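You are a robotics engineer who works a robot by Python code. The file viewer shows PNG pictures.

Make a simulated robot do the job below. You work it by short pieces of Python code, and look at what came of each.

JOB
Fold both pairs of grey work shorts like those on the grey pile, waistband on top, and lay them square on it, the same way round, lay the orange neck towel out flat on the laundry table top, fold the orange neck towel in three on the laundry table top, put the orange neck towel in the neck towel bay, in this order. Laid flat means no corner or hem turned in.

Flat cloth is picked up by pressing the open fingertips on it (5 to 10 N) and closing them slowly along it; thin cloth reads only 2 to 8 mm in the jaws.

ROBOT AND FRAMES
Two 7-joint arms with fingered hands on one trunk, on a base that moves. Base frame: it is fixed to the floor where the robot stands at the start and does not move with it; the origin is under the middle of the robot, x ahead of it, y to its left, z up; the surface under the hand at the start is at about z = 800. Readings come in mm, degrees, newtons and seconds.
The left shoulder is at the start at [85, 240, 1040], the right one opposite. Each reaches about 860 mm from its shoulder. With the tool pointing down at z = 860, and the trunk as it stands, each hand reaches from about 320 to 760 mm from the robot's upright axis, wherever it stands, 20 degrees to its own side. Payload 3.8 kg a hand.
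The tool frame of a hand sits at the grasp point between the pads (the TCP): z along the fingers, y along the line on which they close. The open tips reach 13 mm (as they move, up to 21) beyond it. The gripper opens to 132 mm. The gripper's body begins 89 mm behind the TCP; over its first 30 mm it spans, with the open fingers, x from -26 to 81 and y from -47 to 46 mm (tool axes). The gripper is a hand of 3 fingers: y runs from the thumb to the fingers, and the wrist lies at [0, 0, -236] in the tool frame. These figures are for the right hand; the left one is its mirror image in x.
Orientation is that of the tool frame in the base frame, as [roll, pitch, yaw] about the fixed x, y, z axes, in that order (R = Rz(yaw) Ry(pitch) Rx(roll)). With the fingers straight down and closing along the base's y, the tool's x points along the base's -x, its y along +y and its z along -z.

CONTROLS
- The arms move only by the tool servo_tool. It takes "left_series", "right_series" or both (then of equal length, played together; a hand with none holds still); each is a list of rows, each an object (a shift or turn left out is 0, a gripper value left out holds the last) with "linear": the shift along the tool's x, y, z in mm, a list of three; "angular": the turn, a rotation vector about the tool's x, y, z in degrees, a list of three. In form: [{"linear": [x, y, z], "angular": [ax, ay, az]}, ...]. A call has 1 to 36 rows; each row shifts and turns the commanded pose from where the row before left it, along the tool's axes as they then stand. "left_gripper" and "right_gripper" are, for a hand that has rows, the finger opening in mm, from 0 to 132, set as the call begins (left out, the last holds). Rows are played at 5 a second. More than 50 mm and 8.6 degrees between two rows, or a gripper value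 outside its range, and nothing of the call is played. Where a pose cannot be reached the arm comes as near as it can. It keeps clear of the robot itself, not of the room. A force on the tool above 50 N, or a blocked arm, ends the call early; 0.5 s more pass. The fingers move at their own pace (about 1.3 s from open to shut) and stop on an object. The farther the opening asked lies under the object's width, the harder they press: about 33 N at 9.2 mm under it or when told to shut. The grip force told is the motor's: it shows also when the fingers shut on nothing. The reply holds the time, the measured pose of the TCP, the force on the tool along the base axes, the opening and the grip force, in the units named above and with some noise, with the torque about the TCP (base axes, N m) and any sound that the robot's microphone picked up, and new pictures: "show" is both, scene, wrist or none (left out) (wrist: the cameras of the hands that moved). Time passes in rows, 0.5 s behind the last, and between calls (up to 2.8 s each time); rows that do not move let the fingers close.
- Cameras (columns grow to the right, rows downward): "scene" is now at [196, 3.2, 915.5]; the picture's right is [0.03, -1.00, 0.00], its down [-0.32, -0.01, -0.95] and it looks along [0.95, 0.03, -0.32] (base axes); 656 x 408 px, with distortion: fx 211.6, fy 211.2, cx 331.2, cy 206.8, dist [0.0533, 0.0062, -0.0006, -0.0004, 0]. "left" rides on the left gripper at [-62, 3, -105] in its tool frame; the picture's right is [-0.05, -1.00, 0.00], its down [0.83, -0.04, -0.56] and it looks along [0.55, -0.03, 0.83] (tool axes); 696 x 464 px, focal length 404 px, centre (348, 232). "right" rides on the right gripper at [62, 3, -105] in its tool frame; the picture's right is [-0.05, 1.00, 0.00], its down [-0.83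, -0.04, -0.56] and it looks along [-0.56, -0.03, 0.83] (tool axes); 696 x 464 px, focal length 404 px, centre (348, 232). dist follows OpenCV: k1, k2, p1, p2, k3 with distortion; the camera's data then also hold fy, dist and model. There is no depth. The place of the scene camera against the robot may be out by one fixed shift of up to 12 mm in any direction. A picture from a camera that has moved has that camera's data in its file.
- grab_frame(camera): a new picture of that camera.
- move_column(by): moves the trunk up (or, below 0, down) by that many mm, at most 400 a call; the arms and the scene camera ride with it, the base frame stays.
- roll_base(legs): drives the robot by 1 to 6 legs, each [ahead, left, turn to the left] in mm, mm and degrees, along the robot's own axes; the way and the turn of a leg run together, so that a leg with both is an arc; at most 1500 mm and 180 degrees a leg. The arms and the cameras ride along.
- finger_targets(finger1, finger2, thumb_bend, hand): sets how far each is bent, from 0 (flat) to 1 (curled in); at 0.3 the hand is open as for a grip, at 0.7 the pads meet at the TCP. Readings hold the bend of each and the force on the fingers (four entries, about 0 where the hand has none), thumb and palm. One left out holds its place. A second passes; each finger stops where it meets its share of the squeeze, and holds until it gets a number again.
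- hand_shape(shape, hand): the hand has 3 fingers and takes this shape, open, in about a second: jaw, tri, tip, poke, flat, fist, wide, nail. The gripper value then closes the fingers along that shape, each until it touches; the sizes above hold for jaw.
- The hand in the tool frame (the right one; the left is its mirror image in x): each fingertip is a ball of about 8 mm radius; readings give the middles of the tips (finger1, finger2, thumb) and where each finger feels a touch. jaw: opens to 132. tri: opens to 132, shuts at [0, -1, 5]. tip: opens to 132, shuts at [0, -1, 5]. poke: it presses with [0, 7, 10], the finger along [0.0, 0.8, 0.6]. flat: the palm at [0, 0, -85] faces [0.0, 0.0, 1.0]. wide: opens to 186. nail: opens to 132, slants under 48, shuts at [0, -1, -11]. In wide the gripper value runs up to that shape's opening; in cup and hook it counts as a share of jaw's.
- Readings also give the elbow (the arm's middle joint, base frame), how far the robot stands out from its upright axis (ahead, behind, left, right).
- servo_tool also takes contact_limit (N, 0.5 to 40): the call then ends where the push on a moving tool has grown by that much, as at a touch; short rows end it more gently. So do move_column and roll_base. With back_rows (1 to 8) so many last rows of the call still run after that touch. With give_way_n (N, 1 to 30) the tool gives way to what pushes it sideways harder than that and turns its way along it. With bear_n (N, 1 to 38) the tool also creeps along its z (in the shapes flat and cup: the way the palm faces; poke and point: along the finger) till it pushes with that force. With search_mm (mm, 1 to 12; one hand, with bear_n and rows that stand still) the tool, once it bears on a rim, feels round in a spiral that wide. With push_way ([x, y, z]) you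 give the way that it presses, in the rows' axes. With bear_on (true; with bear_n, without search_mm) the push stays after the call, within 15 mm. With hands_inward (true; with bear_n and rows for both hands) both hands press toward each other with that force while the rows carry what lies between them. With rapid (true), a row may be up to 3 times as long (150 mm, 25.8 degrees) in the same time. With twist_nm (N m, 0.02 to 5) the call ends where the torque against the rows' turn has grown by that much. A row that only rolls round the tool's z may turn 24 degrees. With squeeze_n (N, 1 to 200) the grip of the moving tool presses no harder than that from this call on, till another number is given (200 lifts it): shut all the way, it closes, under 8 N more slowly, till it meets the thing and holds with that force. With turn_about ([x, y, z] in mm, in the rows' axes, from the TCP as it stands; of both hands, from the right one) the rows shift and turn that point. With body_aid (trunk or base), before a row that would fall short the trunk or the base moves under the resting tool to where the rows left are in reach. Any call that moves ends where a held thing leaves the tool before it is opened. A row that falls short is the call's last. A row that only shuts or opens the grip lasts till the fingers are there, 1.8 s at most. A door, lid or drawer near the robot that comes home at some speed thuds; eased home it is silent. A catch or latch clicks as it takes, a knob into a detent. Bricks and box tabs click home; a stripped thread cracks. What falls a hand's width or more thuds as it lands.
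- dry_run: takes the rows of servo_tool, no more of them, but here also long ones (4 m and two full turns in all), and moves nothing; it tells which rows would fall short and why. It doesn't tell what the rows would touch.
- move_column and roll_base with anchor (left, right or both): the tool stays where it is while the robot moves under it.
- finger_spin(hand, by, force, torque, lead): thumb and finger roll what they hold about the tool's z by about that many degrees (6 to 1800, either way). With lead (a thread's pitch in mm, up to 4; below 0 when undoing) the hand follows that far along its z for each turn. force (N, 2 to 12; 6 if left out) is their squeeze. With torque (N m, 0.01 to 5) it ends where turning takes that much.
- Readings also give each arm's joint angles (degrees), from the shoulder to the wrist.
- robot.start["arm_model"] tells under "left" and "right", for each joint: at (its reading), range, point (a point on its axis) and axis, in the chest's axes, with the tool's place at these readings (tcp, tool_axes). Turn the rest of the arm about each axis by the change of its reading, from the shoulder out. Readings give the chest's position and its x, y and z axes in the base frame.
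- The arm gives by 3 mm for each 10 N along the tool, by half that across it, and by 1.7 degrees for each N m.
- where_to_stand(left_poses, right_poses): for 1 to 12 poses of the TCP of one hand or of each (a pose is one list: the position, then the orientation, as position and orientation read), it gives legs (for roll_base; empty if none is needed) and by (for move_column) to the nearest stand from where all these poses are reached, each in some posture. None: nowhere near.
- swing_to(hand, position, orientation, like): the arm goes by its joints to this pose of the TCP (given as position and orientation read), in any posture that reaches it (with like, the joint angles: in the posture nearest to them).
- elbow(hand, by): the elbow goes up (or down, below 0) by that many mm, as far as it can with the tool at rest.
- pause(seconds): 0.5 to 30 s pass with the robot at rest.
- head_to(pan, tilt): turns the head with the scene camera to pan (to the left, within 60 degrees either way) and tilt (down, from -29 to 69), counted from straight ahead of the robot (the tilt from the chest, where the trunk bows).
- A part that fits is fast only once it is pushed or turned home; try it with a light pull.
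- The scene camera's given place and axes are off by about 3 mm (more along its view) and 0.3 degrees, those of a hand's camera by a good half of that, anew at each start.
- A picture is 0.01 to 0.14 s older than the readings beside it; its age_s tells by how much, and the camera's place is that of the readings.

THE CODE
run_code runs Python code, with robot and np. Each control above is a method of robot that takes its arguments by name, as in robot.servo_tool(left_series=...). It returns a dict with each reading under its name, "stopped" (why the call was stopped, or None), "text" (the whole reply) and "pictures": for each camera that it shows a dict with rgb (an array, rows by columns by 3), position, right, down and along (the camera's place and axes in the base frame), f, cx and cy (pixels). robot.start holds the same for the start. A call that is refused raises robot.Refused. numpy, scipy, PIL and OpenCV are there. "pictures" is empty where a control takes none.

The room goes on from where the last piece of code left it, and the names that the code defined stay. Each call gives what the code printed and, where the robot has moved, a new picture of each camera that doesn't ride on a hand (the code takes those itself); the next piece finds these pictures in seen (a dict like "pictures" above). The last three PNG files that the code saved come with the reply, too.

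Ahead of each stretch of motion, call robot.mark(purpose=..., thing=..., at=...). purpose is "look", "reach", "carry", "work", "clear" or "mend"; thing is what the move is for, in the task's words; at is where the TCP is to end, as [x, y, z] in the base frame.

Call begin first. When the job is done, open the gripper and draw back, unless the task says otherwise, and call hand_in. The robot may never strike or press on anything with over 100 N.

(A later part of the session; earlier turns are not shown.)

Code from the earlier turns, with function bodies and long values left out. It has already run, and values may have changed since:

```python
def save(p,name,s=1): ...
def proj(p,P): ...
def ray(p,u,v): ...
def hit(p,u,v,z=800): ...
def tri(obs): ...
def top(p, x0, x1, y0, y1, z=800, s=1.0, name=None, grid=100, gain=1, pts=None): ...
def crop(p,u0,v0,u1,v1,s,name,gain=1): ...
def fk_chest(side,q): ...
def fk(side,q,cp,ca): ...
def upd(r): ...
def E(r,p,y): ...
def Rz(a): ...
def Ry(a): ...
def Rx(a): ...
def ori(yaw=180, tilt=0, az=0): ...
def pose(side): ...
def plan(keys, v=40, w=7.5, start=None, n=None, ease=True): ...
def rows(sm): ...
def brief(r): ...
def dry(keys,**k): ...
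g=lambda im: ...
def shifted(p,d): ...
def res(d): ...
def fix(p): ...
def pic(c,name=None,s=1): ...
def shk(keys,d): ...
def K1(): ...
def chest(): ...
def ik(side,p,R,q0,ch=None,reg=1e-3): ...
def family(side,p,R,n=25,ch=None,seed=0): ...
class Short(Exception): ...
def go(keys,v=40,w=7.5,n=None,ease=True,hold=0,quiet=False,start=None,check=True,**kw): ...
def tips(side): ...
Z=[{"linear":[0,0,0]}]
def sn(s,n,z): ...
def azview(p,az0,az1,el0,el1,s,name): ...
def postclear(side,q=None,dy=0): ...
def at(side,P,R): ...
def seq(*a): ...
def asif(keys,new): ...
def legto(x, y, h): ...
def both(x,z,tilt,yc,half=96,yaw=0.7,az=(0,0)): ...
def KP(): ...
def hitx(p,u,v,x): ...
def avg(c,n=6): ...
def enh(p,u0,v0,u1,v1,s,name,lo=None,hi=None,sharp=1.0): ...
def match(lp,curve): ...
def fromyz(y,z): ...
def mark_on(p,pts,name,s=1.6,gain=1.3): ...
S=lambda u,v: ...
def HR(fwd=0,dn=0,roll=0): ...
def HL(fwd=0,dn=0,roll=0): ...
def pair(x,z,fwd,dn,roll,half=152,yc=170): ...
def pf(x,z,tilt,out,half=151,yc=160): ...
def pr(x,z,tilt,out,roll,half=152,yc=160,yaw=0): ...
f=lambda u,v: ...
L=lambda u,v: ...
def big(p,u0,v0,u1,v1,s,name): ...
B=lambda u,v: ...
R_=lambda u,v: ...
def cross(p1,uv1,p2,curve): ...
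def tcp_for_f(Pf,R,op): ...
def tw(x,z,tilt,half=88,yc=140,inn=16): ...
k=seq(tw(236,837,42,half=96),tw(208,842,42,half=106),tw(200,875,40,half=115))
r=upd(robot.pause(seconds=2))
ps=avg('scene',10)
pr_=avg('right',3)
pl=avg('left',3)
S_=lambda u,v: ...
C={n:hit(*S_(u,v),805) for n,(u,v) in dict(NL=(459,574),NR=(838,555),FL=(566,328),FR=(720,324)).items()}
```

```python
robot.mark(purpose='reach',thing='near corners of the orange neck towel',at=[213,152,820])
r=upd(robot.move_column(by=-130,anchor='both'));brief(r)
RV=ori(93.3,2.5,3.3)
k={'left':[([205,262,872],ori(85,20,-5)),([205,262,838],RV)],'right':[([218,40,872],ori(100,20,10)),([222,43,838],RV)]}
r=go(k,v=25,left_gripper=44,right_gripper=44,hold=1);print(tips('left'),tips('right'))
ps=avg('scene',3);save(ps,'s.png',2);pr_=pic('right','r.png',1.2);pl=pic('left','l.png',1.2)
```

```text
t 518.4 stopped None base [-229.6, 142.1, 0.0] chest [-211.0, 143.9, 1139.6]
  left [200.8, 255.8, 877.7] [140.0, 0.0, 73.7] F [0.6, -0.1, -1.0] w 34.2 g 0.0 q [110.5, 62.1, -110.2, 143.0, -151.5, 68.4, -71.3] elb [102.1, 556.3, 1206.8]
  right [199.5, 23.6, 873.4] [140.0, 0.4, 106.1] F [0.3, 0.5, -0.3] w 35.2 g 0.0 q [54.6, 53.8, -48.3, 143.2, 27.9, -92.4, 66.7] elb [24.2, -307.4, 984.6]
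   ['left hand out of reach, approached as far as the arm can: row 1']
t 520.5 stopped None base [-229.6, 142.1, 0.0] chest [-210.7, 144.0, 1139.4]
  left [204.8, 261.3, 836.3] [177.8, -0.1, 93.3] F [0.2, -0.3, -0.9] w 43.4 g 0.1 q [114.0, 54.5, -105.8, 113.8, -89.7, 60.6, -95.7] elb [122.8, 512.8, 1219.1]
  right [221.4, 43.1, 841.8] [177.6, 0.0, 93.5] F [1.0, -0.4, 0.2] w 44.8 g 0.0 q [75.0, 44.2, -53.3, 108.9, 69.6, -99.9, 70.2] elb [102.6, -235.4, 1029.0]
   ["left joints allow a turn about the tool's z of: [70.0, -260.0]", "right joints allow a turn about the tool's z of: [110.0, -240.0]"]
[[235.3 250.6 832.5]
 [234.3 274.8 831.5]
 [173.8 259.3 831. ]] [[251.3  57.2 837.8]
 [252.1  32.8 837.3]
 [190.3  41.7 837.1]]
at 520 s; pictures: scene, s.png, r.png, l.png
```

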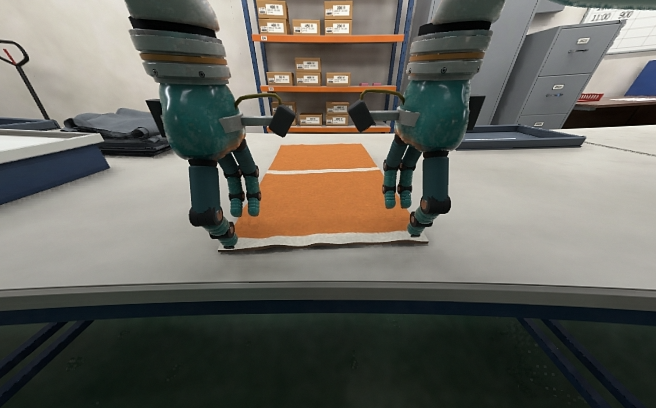

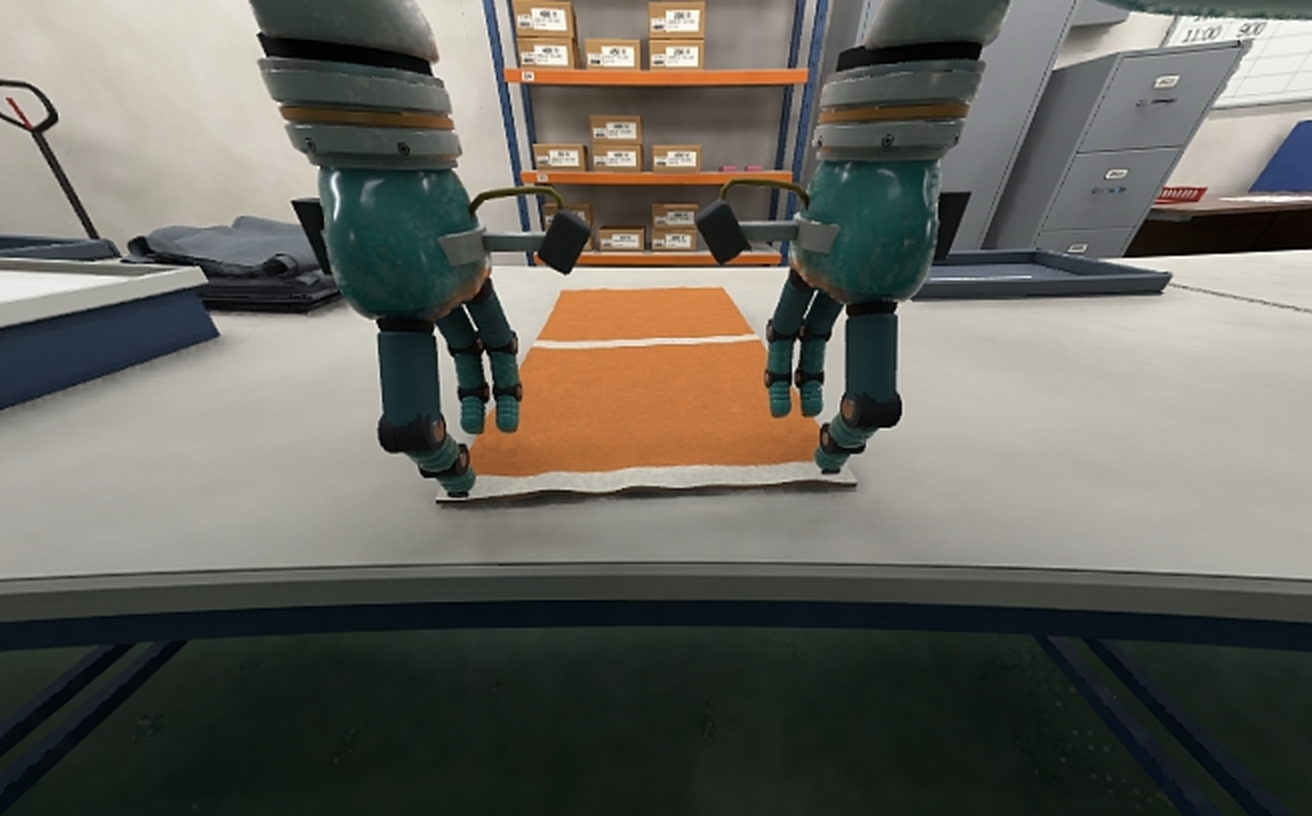

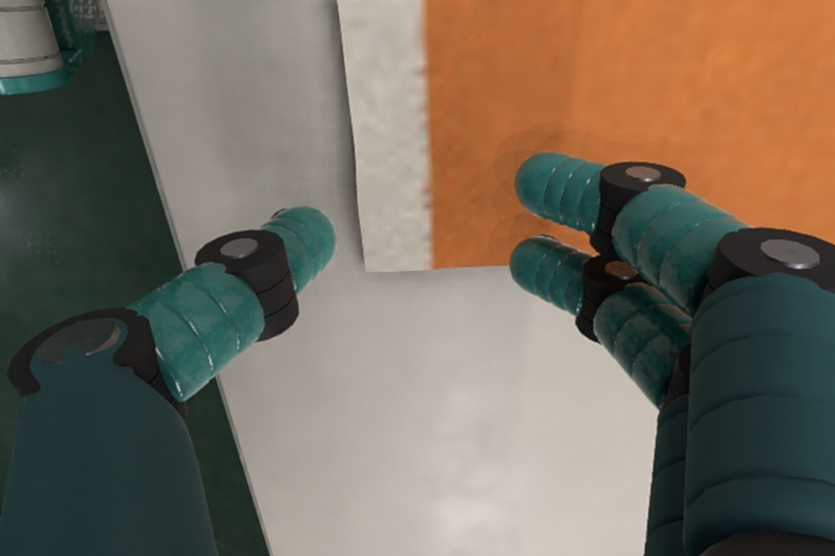

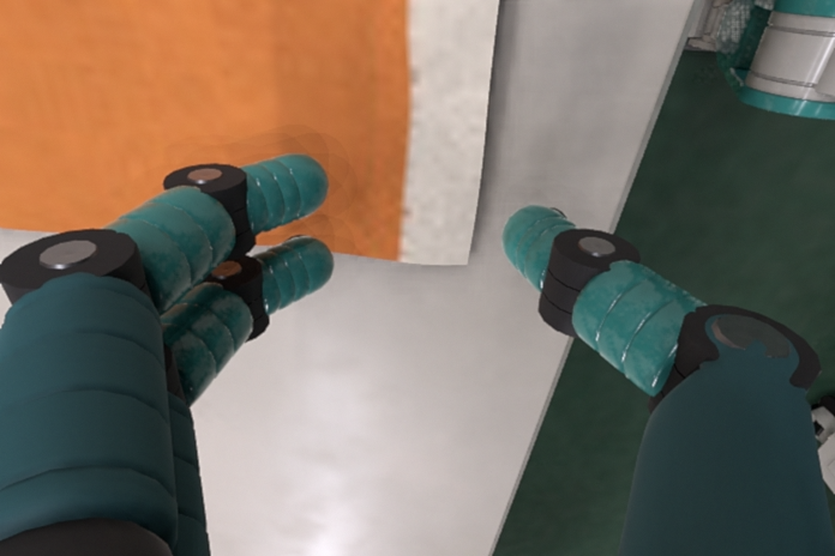

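```python
print('NR',hit(pr_,366/1.2,271/1.2,806).round(),hit(pr_,350/1.2,130/1.2,806).round(),'NL',hit(pl,468/1.2,265/1.2,806).round(),hit(pl,486/1.2,130/1.2,806).round())
r=upd(robot.move_column(by=-85,anchor='both'));brief(r)
r=go({'left':[([205,259,816],RV)],'right':[([223,43,816],RV)]},v=10,hold=2);print(tips('left'),tips('right'))
```

```text
NR [205.  14. 806.] [203.  63. 806.] NL [187. 281. 806.] [189. 237. 806.]
t 522.5 stopped None base [-229.6, 142.1, 0.0] chest [-182.4, 142.3, 1048.2]
  left [204.5, 262.2, 836.3] [177.6, 0.1, 93.3] F [-0.5, 0.9, -0.2] w 43.4 g 0.1 q [132.9, 64.8, -99.3, 122.5, -80.8, 71.0, -94.6] elb [126.0, 536.3, 1164.3]
  right [222.8, 43.5, 840.4] [177.5, -0.1, 93.5] F [0.0, -0.6, 0.1] w 44.8 g 0.0 q [90.3, 47.9, -43.0, 116.9, 79.9, -112.3, 78.0] elb [147.3, -228.7, 966.6]
t 523.9 stopped None base [-229.6, 142.1, 0.0] chest [-181.3, 141.4, 1047.8]
  left [205.9, 258.6, 816.8] [177.6, 0.1, 93.3] F [0.0, -0.7, -0.1] w 43.8 g 0.0 q [131.1, 63.2, -100.4, 122.1, -83.5, 69.3, -93.3] elb [129.7, 531.3, 1151.1]
  right [220.7, 44.2, 815.4] [177.4, -0.1, 93.0] F [-0.7, 0.0, 2.7] w 44.8 g 0.0 q [92.6, 51.7, -51.4, 117.5, 80.3, -104.1, 79.1] elb [147.5, -240.3, 979.3]
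   ["left joints allow a turn about the tool's z of: [80.0, -280.0]", "right joints allow a turn about the tool's z of: [90.0, -250.0]"]
[[236.4 247.9 813.2]
 [235.7 272.5 813. ]
 [175.  256.6 811.4]] [[250.7  58.  811.5]
 [251.3  33.6 810.9]
 [189.6  43.1 810.6]]
at 524 s; pictures: scene
```

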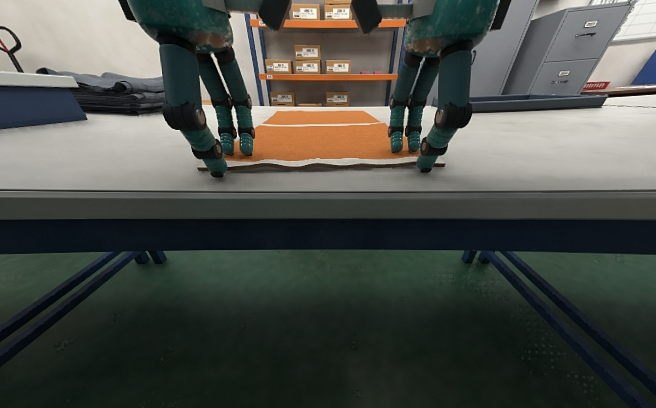

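```python
rw=[{"linear":[0,2,0]}]*5+Z*2
r=upd(robot.servo_tool(left_series=rw,right_series=rw,left_gripper=0,right_gripper=0,bear_n=3,squeeze_n=200));brief(r);print(tips('left'),tips('right'))
pr_=pic('right','r.png',1.2);pl=pic('left','l.png',1.2)
```

```text
t 525.8 stopped None base [-229.6, 142.1, 0.0] chest [-181.7, 141.4, 1047.9]
  left [215.5, 258.8, 818.7] [177.5, 0.1, 93.3] F [2.5, 0.4, 6.6] w 0.2 g 5.5 q [130.7, 62.9, -100.1, 120.0, -83.1, 69.5, -95.1] elb [131.1, 531.2, 1152.0]
  right [231.0, 44.1, 817.2] [177.4, -0.1, 93.0] F [0.5, 0.0, 5.0] w 5.6 g 0.1 q [93.1, 51.4, -51.4, 115.4, 80.0, -104.0, 77.4] elb [145.2, -237.8, 981.8]
   ["left joints allow a turn about the tool's z of: [70.0, -270.0]", "right joints allow a turn about the tool's z of: [90.0, -250.0]"]
[[226.5 247.1 812.6]
 [225.  271.9 812.4]
 [206.1 258.1 812.7]] [[242.6  57.  813.2]
 [243.   32.5 811.4]
 [218.5  44.  811.5]]
at 526 s; pictures: scene, r.png, l.png
```

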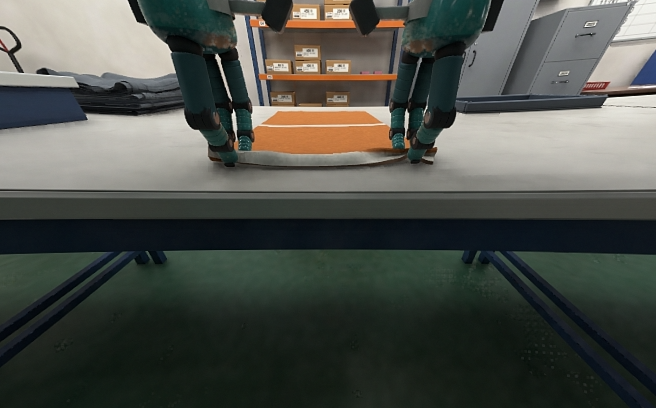

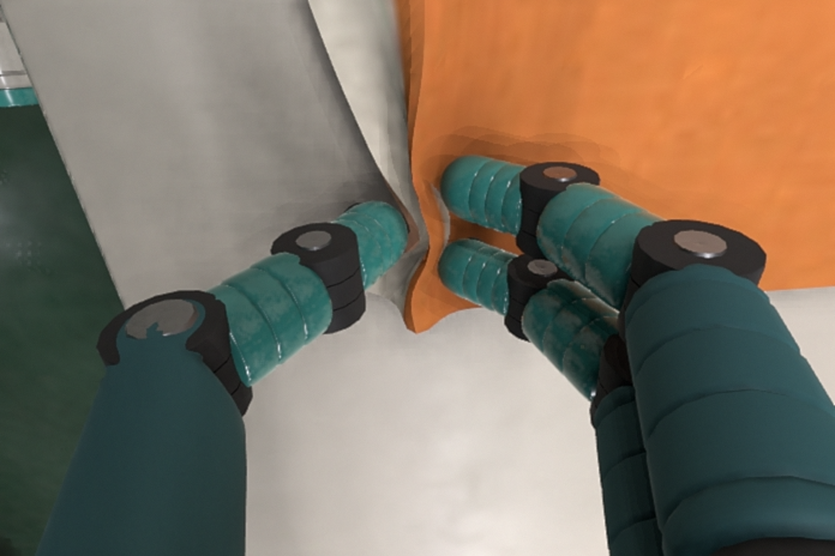

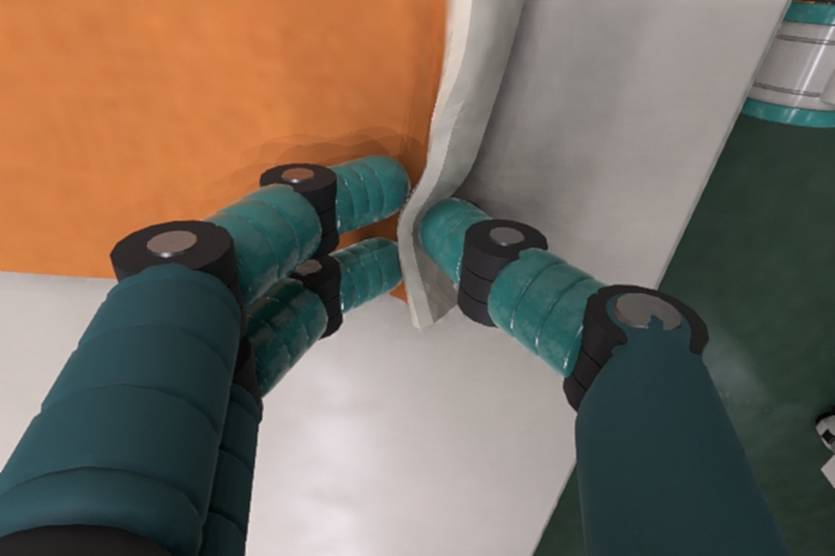

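```python
def fp(x,z,tilt,dxr=0,yc=151.5,half=107.7,yaw=3.3,x0=223):
    n=np.array([-np.sin(np.radians(yaw)),np.cos(np.radians(yaw))]);c=np.array([x,yc+(x-x0)*np.tan(np.radians(yaw))])
    R=ori(90+yaw,tilt,yaw)
    return {'left':(list(c+half*n)+[z],R),'right':(list(c-half*n+[dxr,0])+[z],R)}
robot.mark(purpose='work',thing='orange neck towel, first third',at=[405,162,826])
r=go(seq(fp(223,822,2.5,3)),n=1,hold=2,ease=False,left_gripper=0,right_gripper=0)
k=seq(fp(226,862,2,2),fp(238,925,0,0),fp(268,962,0,-3),fp(322,920,-3,-6),fp(372,868,-6,-8))
r=go(k,v=22,hold=1)
r=upd(robot.head_to(pan=0,tilt=8))
ps=avg('scene',3);save(ps,'s.png',2);print(ps['position']);pr_=pic('right','r.png',1.2);pl=pic('left','l.png',1.2)
```

```text
t 526.9 stopped None base [-229.6, 142.1, 0.0] chest [-181.1, 141.3, 1047.3]
  left [215.5, 259.8, 819.7] [177.7, 0.0, 93.3] F [0.7, -0.7, 0.3] w 0.2 g 32.2 q [130.9, 63.0, -100.0, 119.8, -82.6, 69.8, -95.5] elb [131.1, 531.2, 1152.0]
  right [232.9, 43.1, 820.5] [177.8, -0.2, 93.5] F [0.8, 0.1, 1.5] w 1.2 g 33.2 q [94.9, 52.5, -52.9, 115.0, 81.9, -102.8, 76.9] elb [147.9, -241.7, 992.4]
   ["left joints allow a turn about the tool's z of: [70.0, -270.0]", "right joints allow a turn about the tool's z of: [90.0, -250.0]"]
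t 530.3 stopped None base [-229.5, 142.1, 0.0] chest [-181.0, 141.4, 1047.9]
  left [367.4, 270.0, 867.2] [-174.2, -0.3, 93.3] F [-0.2, -0.7, 0.3] w 0.2 g 32.8 q [128.1, 49.3, -94.6, 70.8, -67.7, 86.6, -130.8] elb [164.6, 464.5, 1131.6]
  right [370.0, 52.7, 865.8] [-174.0, 0.2, 93.2] F [-0.2, -0.5, -1.2] w 0.7 g 32.6 q [116.6, 42.1, -70.6, 66.2, 95.4, -99.4, 47.5] elb [184.2, -153.2, 1074.8]
   ["left joints allow a turn about the tool's z of: [40.0, -320.0]", "right joints allow a turn about the tool's z of: [120.0, -220.0]"]
[-30.36619266 144.76161653 925.08433166]
at 532 s; pictures: scene, s.png, r.png, l.png
```

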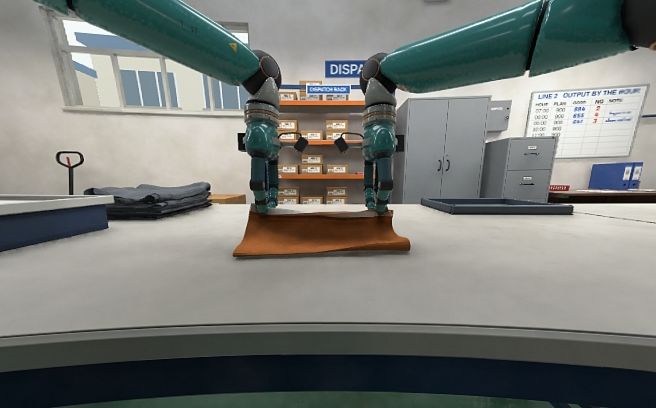

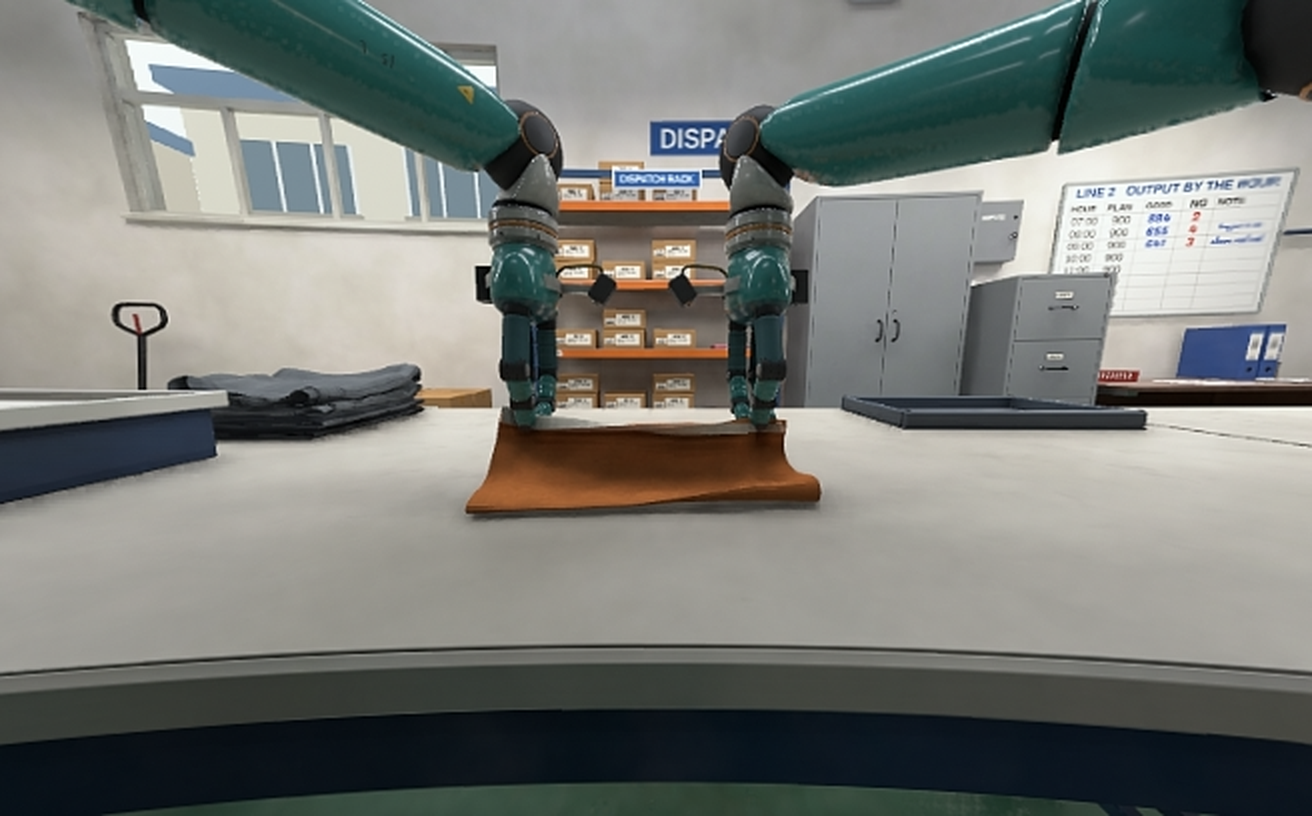

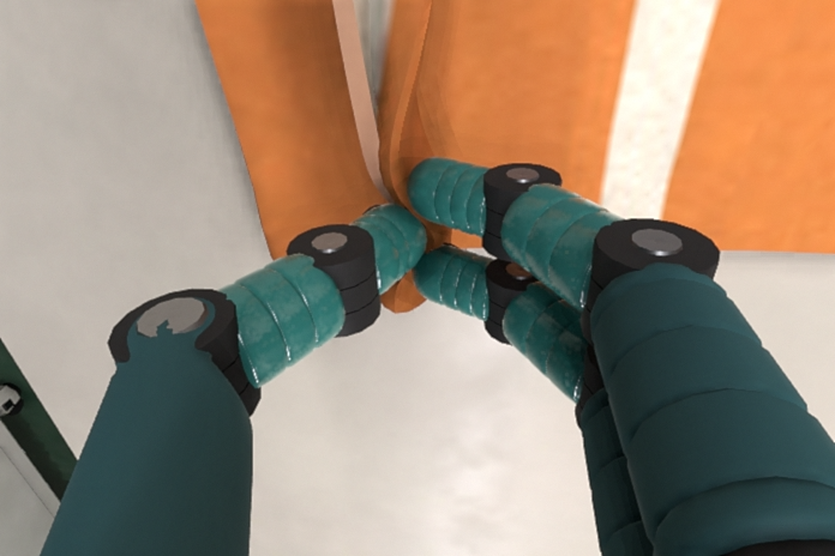

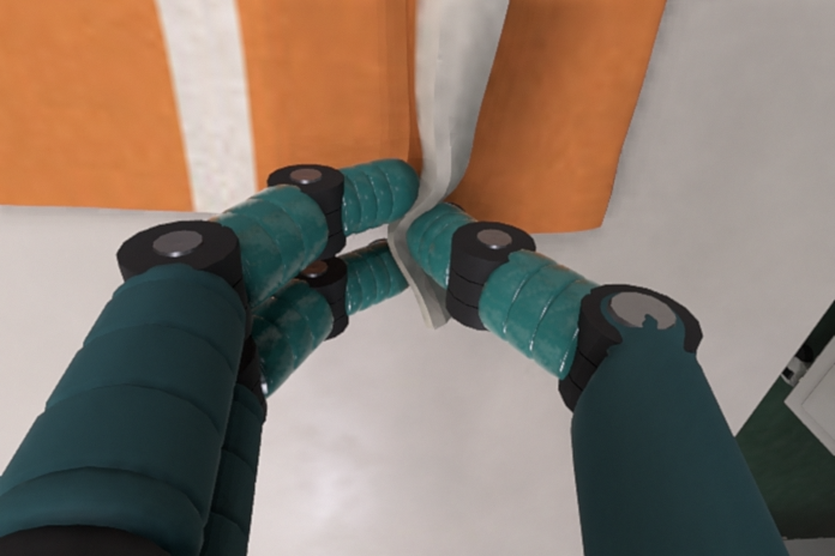

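```python
for nm,p,pts in [('R',pr_,[(635,2),(602,200),(718,2),(672,235),(830,252),(275,257),(197,2)]),('L',pl,[(235,2),(257,180),(160,2),(193,211),(2,206),(603,228),(664,2)])]:
    print(nm,[hit(p,u/1.2,v/1.2,805 if i<5 else 812).round()[:2].tolist() for i,(u,v) in enumerate(pts)])
print(hit(ps,467/2,514/2,804),hit(ps,818/2,501/2,804))
```

```text
R [[428.0, 101.0], [432.0, 39.0], [451.0, 102.0], [460.0, 26.0], [517.0, 23.0], [308.0, 11.0], [299.0, 100.0]]
L [[420.0, 226.0], [418.0, 281.0], [441.0, 228.0], [441.0, 294.0], [504.0, 296.0], [287.0, 289.0], [294.0, 212.0]]
[281.88130204 294.03965382 804.        ] [310.48827586  16.54332627 804.        ]
at 532 s; pictures: none, as the robot has not moved
```

```python
r=upd(robot.roll_base(legs=[[88,3,0]]));brief(r)
pr_=pic('right','r.png',1.2);pl=pic('left','l.png',1.2);ps=avg('scene',3)
top(pr_,330,620,-30,130,805,3,'tr.png',grid=50);top(pl,330,620,190,350,805,3,'tl.png',grid=50);save(ps,'s.png',2)
```

```text
t 533.3 stopped None base [-139.3, 146.7, 0.1] chest [-93.5, 144.8, 1048.0]
  left [454.3, 272.7, 868.2] [-174.3, -0.3, 93.3] F [-0.6, 0.3, -0.7] w 0.2 g 33.4 q [128.2, 49.4, -94.6, 71.1, -67.7, 86.5, -130.6] elb [257.8, 465.9, 1130.4]
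  right [459.6, 56.1, 868.1] [-174.1, 0.2, 93.2] F [-1.3, -0.4, 0.8] w 0.7 g 32.7 q [116.7, 42.2, -70.6, 66.3, 95.4, -99.4, 47.6] elb [271.9, -150.5, 1071.3]
at 533 s; pictures: scene, tr.png, tl.png, s.png
```

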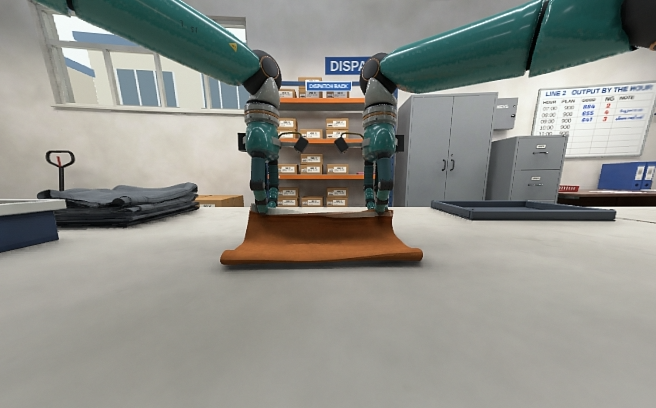

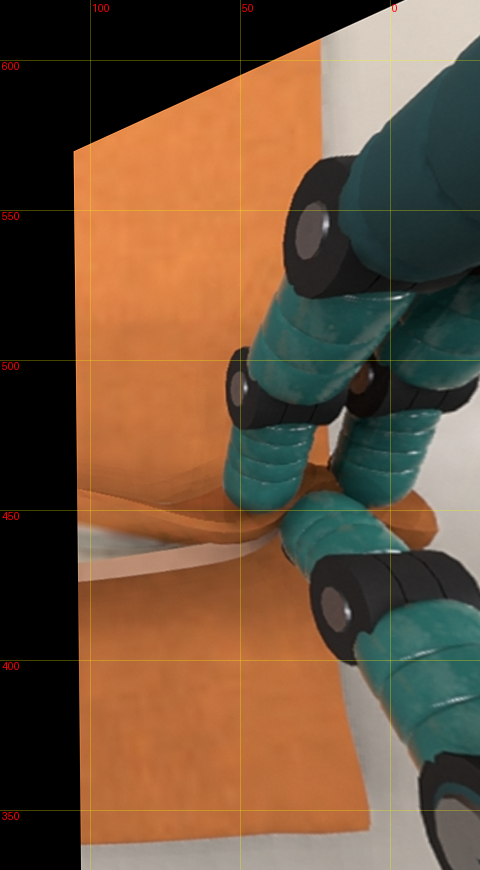

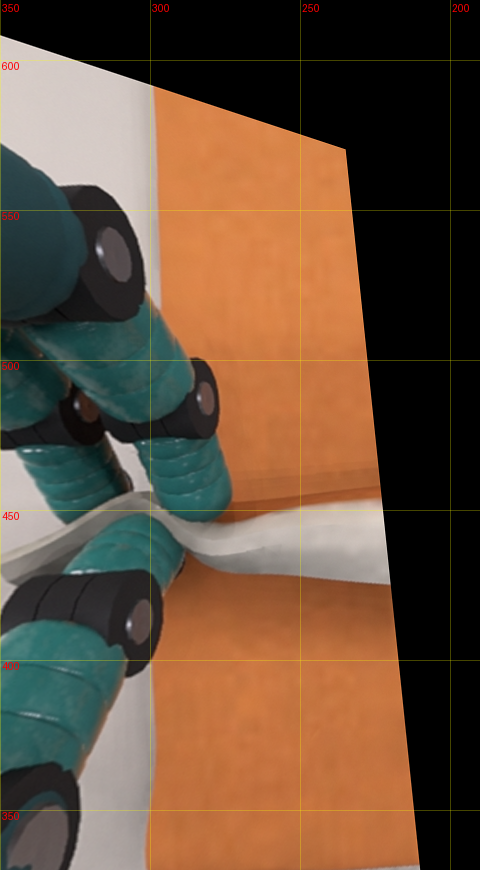

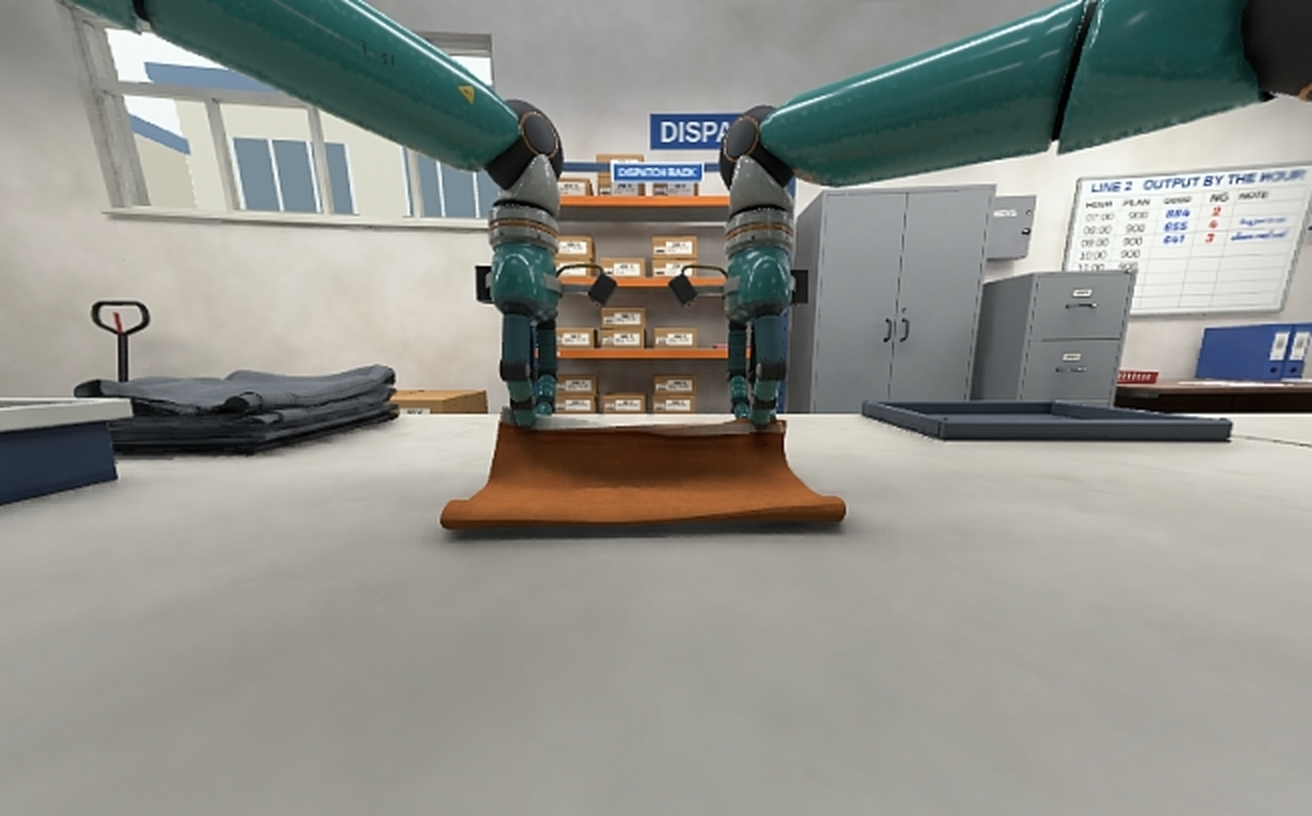

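```python
R6=ori(93,-6,3);R0=ori(93,0,3)
r=go({'left':[([466,274,845],R6),([474,274,827],R6)],'right':[([468,53,845],R6),([474,51,827],R6)]},v=14,quiet=True)
robot.mark(purpose='clear',thing='orange neck towel',at=[530,163,900])
r=go({'left':[([492,275,826],ori(93,-3,3)),([530,277,826],ori(93,3,3)),([540,277,860],ori(93,5,3))],'right':[([492,52,826],ori(93,-3,3)),([535,54,826],ori(93,3,3)),([545,54,860],ori(93,5,3))]},v=13,left_gripper=44,right_gripper=44,hold=1)
pr_=pic('right','r.png',1.2);pl=pic('left','l.png',1.2);ps=avg('scene',3);save(ps,'s.png',2)
```

```text
t 536.9 stopped None base [-139.0, 146.7, 0.1] chest [-93.1, 146.0, 1048.7]
  left [540.2, 279.1, 861.7] [175.3, -0.3, 93.0] F [0.4, -0.1, -0.9] w 44.9 g 0.1 q [126.3, 42.5, -94.0, 54.6, -74.9, 81.3, -139.4] elb [266.2, 432.3, 1114.6]
  right [544.5, 52.9, 857.1] [175.0, 0.0, 93.0] F [-0.3, 0.0, -0.5] w 43.0 g 0.0 q [117.3, 35.9, -70.5, 49.9, 85.7, -90.7, 36.7] elb [279.5, -115.3, 1070.0]
   ["left joints allow a turn about the tool's z of: [30.0, -320.0]", "right joints allow a turn about the tool's z of: [130.0, -200.0]"]
at 537 s; pictures: scene, r.png, l.png, s.png
```

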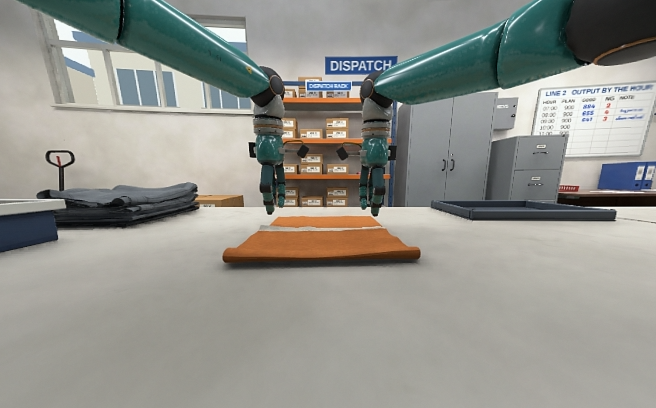

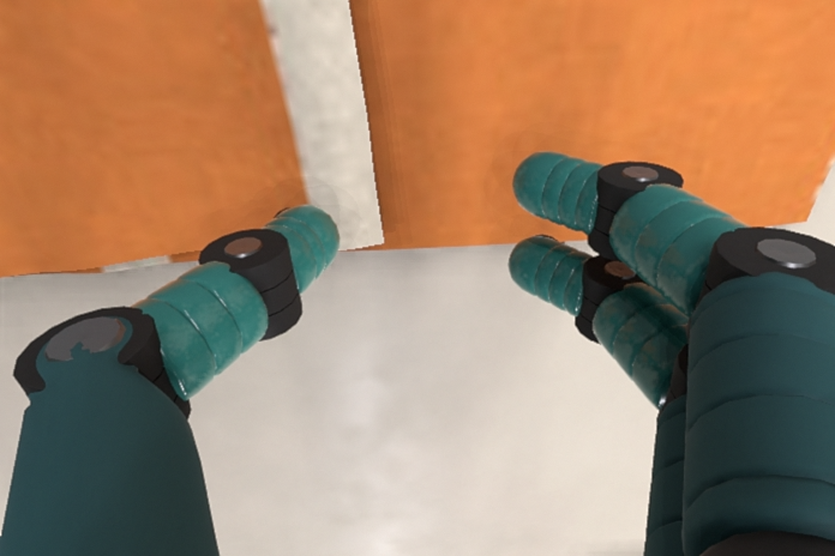

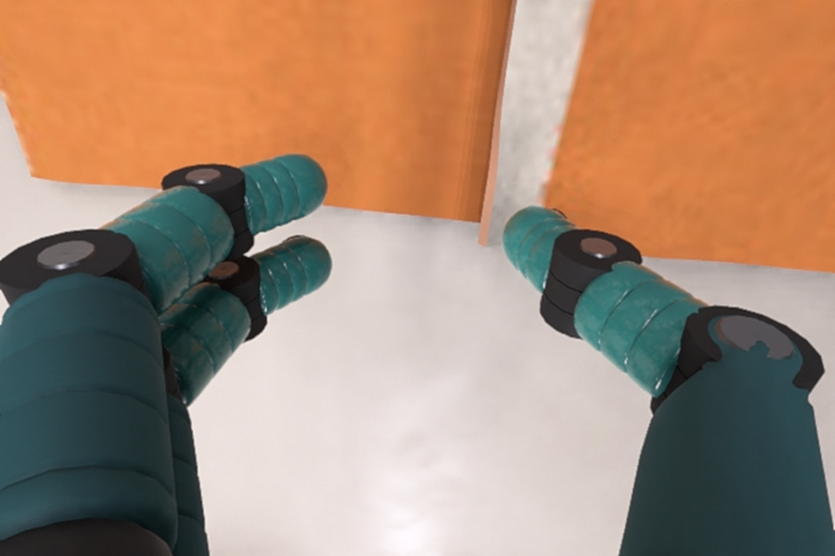

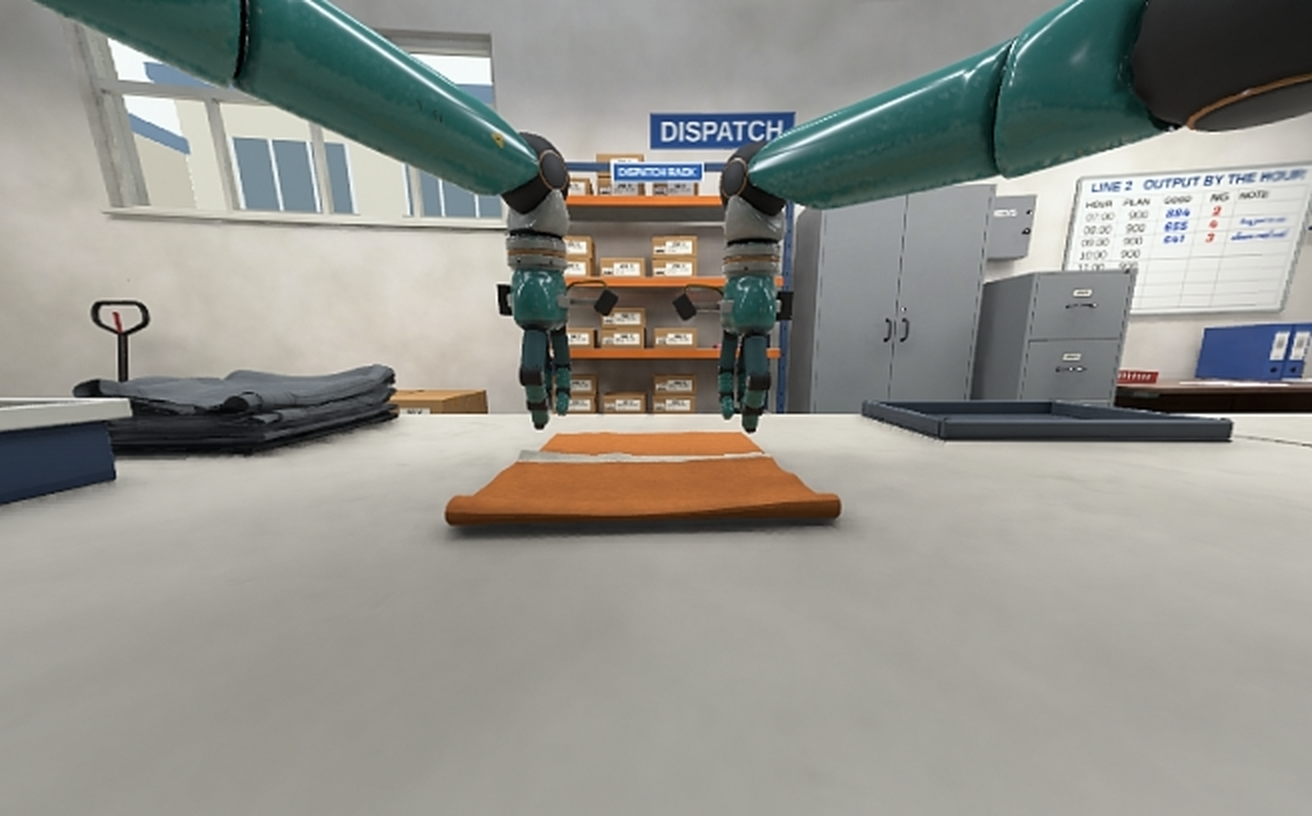

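```python
H=lambda p,u,v,z:hit(p,u/1.2,v/1.2,z).round()[:2].tolist()
print('R edge',H(pr_,384,243,811),H(pr_,349,2,811),'far',H(pr_,806,221,805),H(pr_,834,160,805),'stripe',H(pr_,103,270,805),H(pr_,168,262,805),'side',H(pr_,450,246,805))
print('L edge',H(pl,484,245,816),H(pl,513,2,813),'far',H(pl,31,177,805),H(pl,2,90,805),'side',H(pl,400,213,805),H(pl,830,271,810))
print(tri([(pl,484/1.2,245/1.2),(ps,521/2,450/2)]),tri([(pr_,384/1.2,243/1.2),(ps,768/2,454/2)]))
print('fold',hit(ps,450/2,526/2,804),hit(ps,836/2,518/2,804))
for y,(u,v) in ((291,(446,512)),(17,(841,505))):
    o=np.array(ps['position']);d=ray(ps,u/2,v/2);print(o+d*(y-o[1])/d[1])
```

```text
R edge [536.0, 29.0] [530.0, 104.0] far [701.0, 28.0] [700.0, 53.0] stripe [435.0, 20.0] [458.0, 22.0] side [561.0, 24.0]
L edge [518.0, 298.0] [523.0, 224.0] far [690.0, 301.0] [689.0, 269.0] side [549.0, 296.0] [395.0, 294.0]
(array([517.37248427, 301.40302501, 818.39459427]), [array([0.4, 9.2]), array([1.6, 0.8])]) (array([536.29070137,  28.33244363, 810.75931606]), [array([-0.1,  2.1]), array([-0.3,  0.2])])
fold [348.34633233 298.79068885 804.        ] [362.85517241  19.69465202 804.        ]
[329.47886464 291.         821.52631646]
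[361.78588095  17.         814.45088053]
at 537 s; pictures: none, as the robot has not moved
```

```python
robot.mark(purpose='mend',thing='orange neck towel, first third too long',at=[565,163,818])
r=upd(robot.roll_base(legs=[[138,15,0]],anchor='both'));brief(r)
RM=ori(93,-2.5,3)
r=go({'left':[([558,266,840],RM),([558,266,822],RM)],'right':[([573,60,840],RM),([573,60,822],RM)]},v=16,left_gripper=34,right_gripper=34,hold=1,quiet=True)
r=upd(robot.servo_tool(left_series=Z*4,right_series=Z*4,bear_n=2.5));brief(r);print(tips('left'),tips('right'))
pr_=pic('right','r.png',1.2);pl=pic('left','l.png',1.2)
```

```text
t 540.4 stopped None base [-6.6, 161.9, 0.5] chest [43.1, 160.7, 1050.4]
  left [537.1, 279.8, 861.9] [175.2, -0.3, 93.1] F [-0.2, 0.2, -0.4] w 44.9 g 0.1 q [131.7, 58.6, -97.1, 99.2, -77.8, 75.2, -111.3] elb [368.5, 526.0, 1156.0]
  right [542.5, 54.3, 857.8] [175.0, 0.0, 93.1] F [-0.5, -0.2, 0.8] w 42.8 g 0.0 q [112.3, 56.0, -70.0, 98.3, 89.3, -90.8, 64.7] elb [382.2, -213.6, 1073.5]
t 543.2 stopped None base [-6.4, 161.9, 0.5] chest [43.2, 160.5, 1050.5]
  left [558.0, 265.7, 817.4] [-177.7, -0.2, 93.2] F [0.0, -0.2, 2.3] w 33.5 g 0.0 q [125.7, 51.0, -96.5, 85.4, -73.7, 76.7, -119.4] elb [389.5, 496.6, 1122.3]
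  right [573.6, 59.5, 818.2] [-177.8, -0.1, 93.1] F [-0.5, -0.8, 3.9] w 35.1 g 0.0 q [110.2, 48.2, -71.3, 80.9, 91.2, -91.9, 54.4] elb [397.4, -175.8, 1048.0]
   ["left joints allow a turn about the tool's z of: [50.0, -310.0]", "right joints allow a turn about the tool's z of: [110.0, -220.0]"]
[[584.  255.1 811.7]
 [582.5 279.6 811.1]
 [531.4 264.2 814.7]] [[597.8  73.2 812. ]
 [599.3  48.9 812.8]
 [546.9  57.6 815. ]]
at 543 s; pictures: scene, r.png, l.png
```

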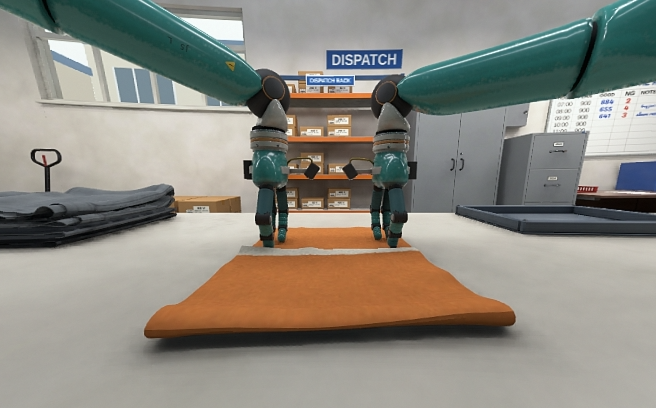

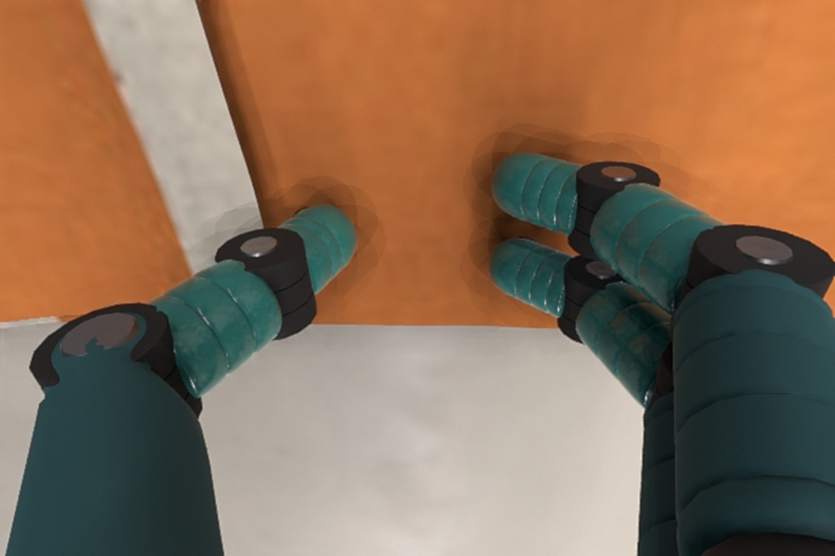

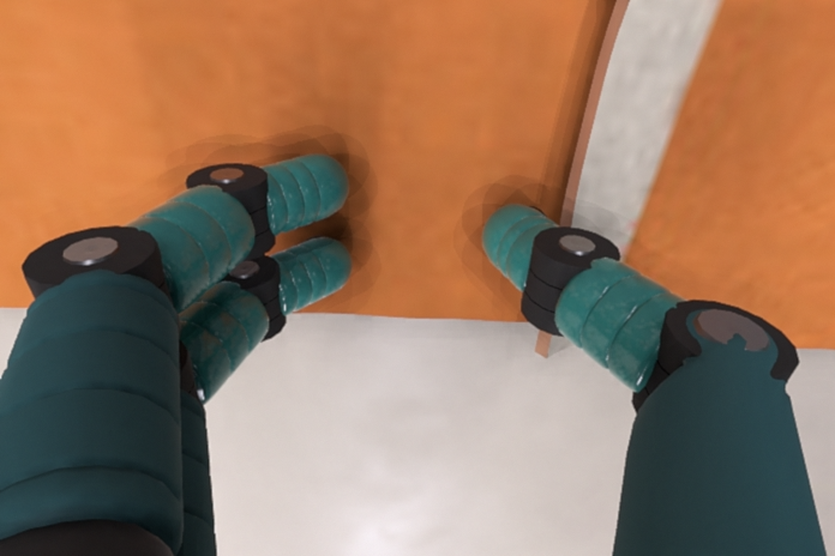

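```python
rw=[{"linear":[0,-6,0]}]*2+Z*2
r=upd(robot.servo_tool(left_series=rw,right_series=rw,left_gripper=60,right_gripper=60));brief(r);print(tips('left'),tips('right'))
pr_=pic('right','r.png',1.2);pl=pic('left','l.png',1.2);ps=avg('scene',3);save(ps,'s.png',2)
```

```text
t 544.5 stopped None base [-6.4, 161.9, 0.5] chest [43.6, 160.6, 1050.4]
  left [545.9, 263.7, 818.4] [-177.6, -0.2, 93.2] F [0.0, 0.6, -0.2] w 40.7 g 7.0 q [125.9, 52.2, -96.4, 88.9, -74.1, 76.3, -117.0] elb [385.2, 502.1, 1122.6]
  right [562.8, 58.5, 817.6] [-177.7, -0.1, 93.1] F [0.4, -0.2, 0.9] w 39.5 g 0.1 q [109.6, 49.6, -70.9, 84.7, 91.3, -91.9, 56.7] elb [396.4, -183.6, 1047.4]
   ["left joints allow a turn about the tool's z of: [50.0, -310.0]", "right joints allow a turn about the tool's z of: [110.0, -220.0]"]
[[575.5 253.  812.6]
 [573.7 277.5 812.3]
 [525.7 262.7 818.8]] [[588.9  71.8 814.2]
 [590.2  47.2 813.6]
 [544.4  57.3 818.3]]
at 545 s; pictures: scene, r.png, l.png, s.png
```

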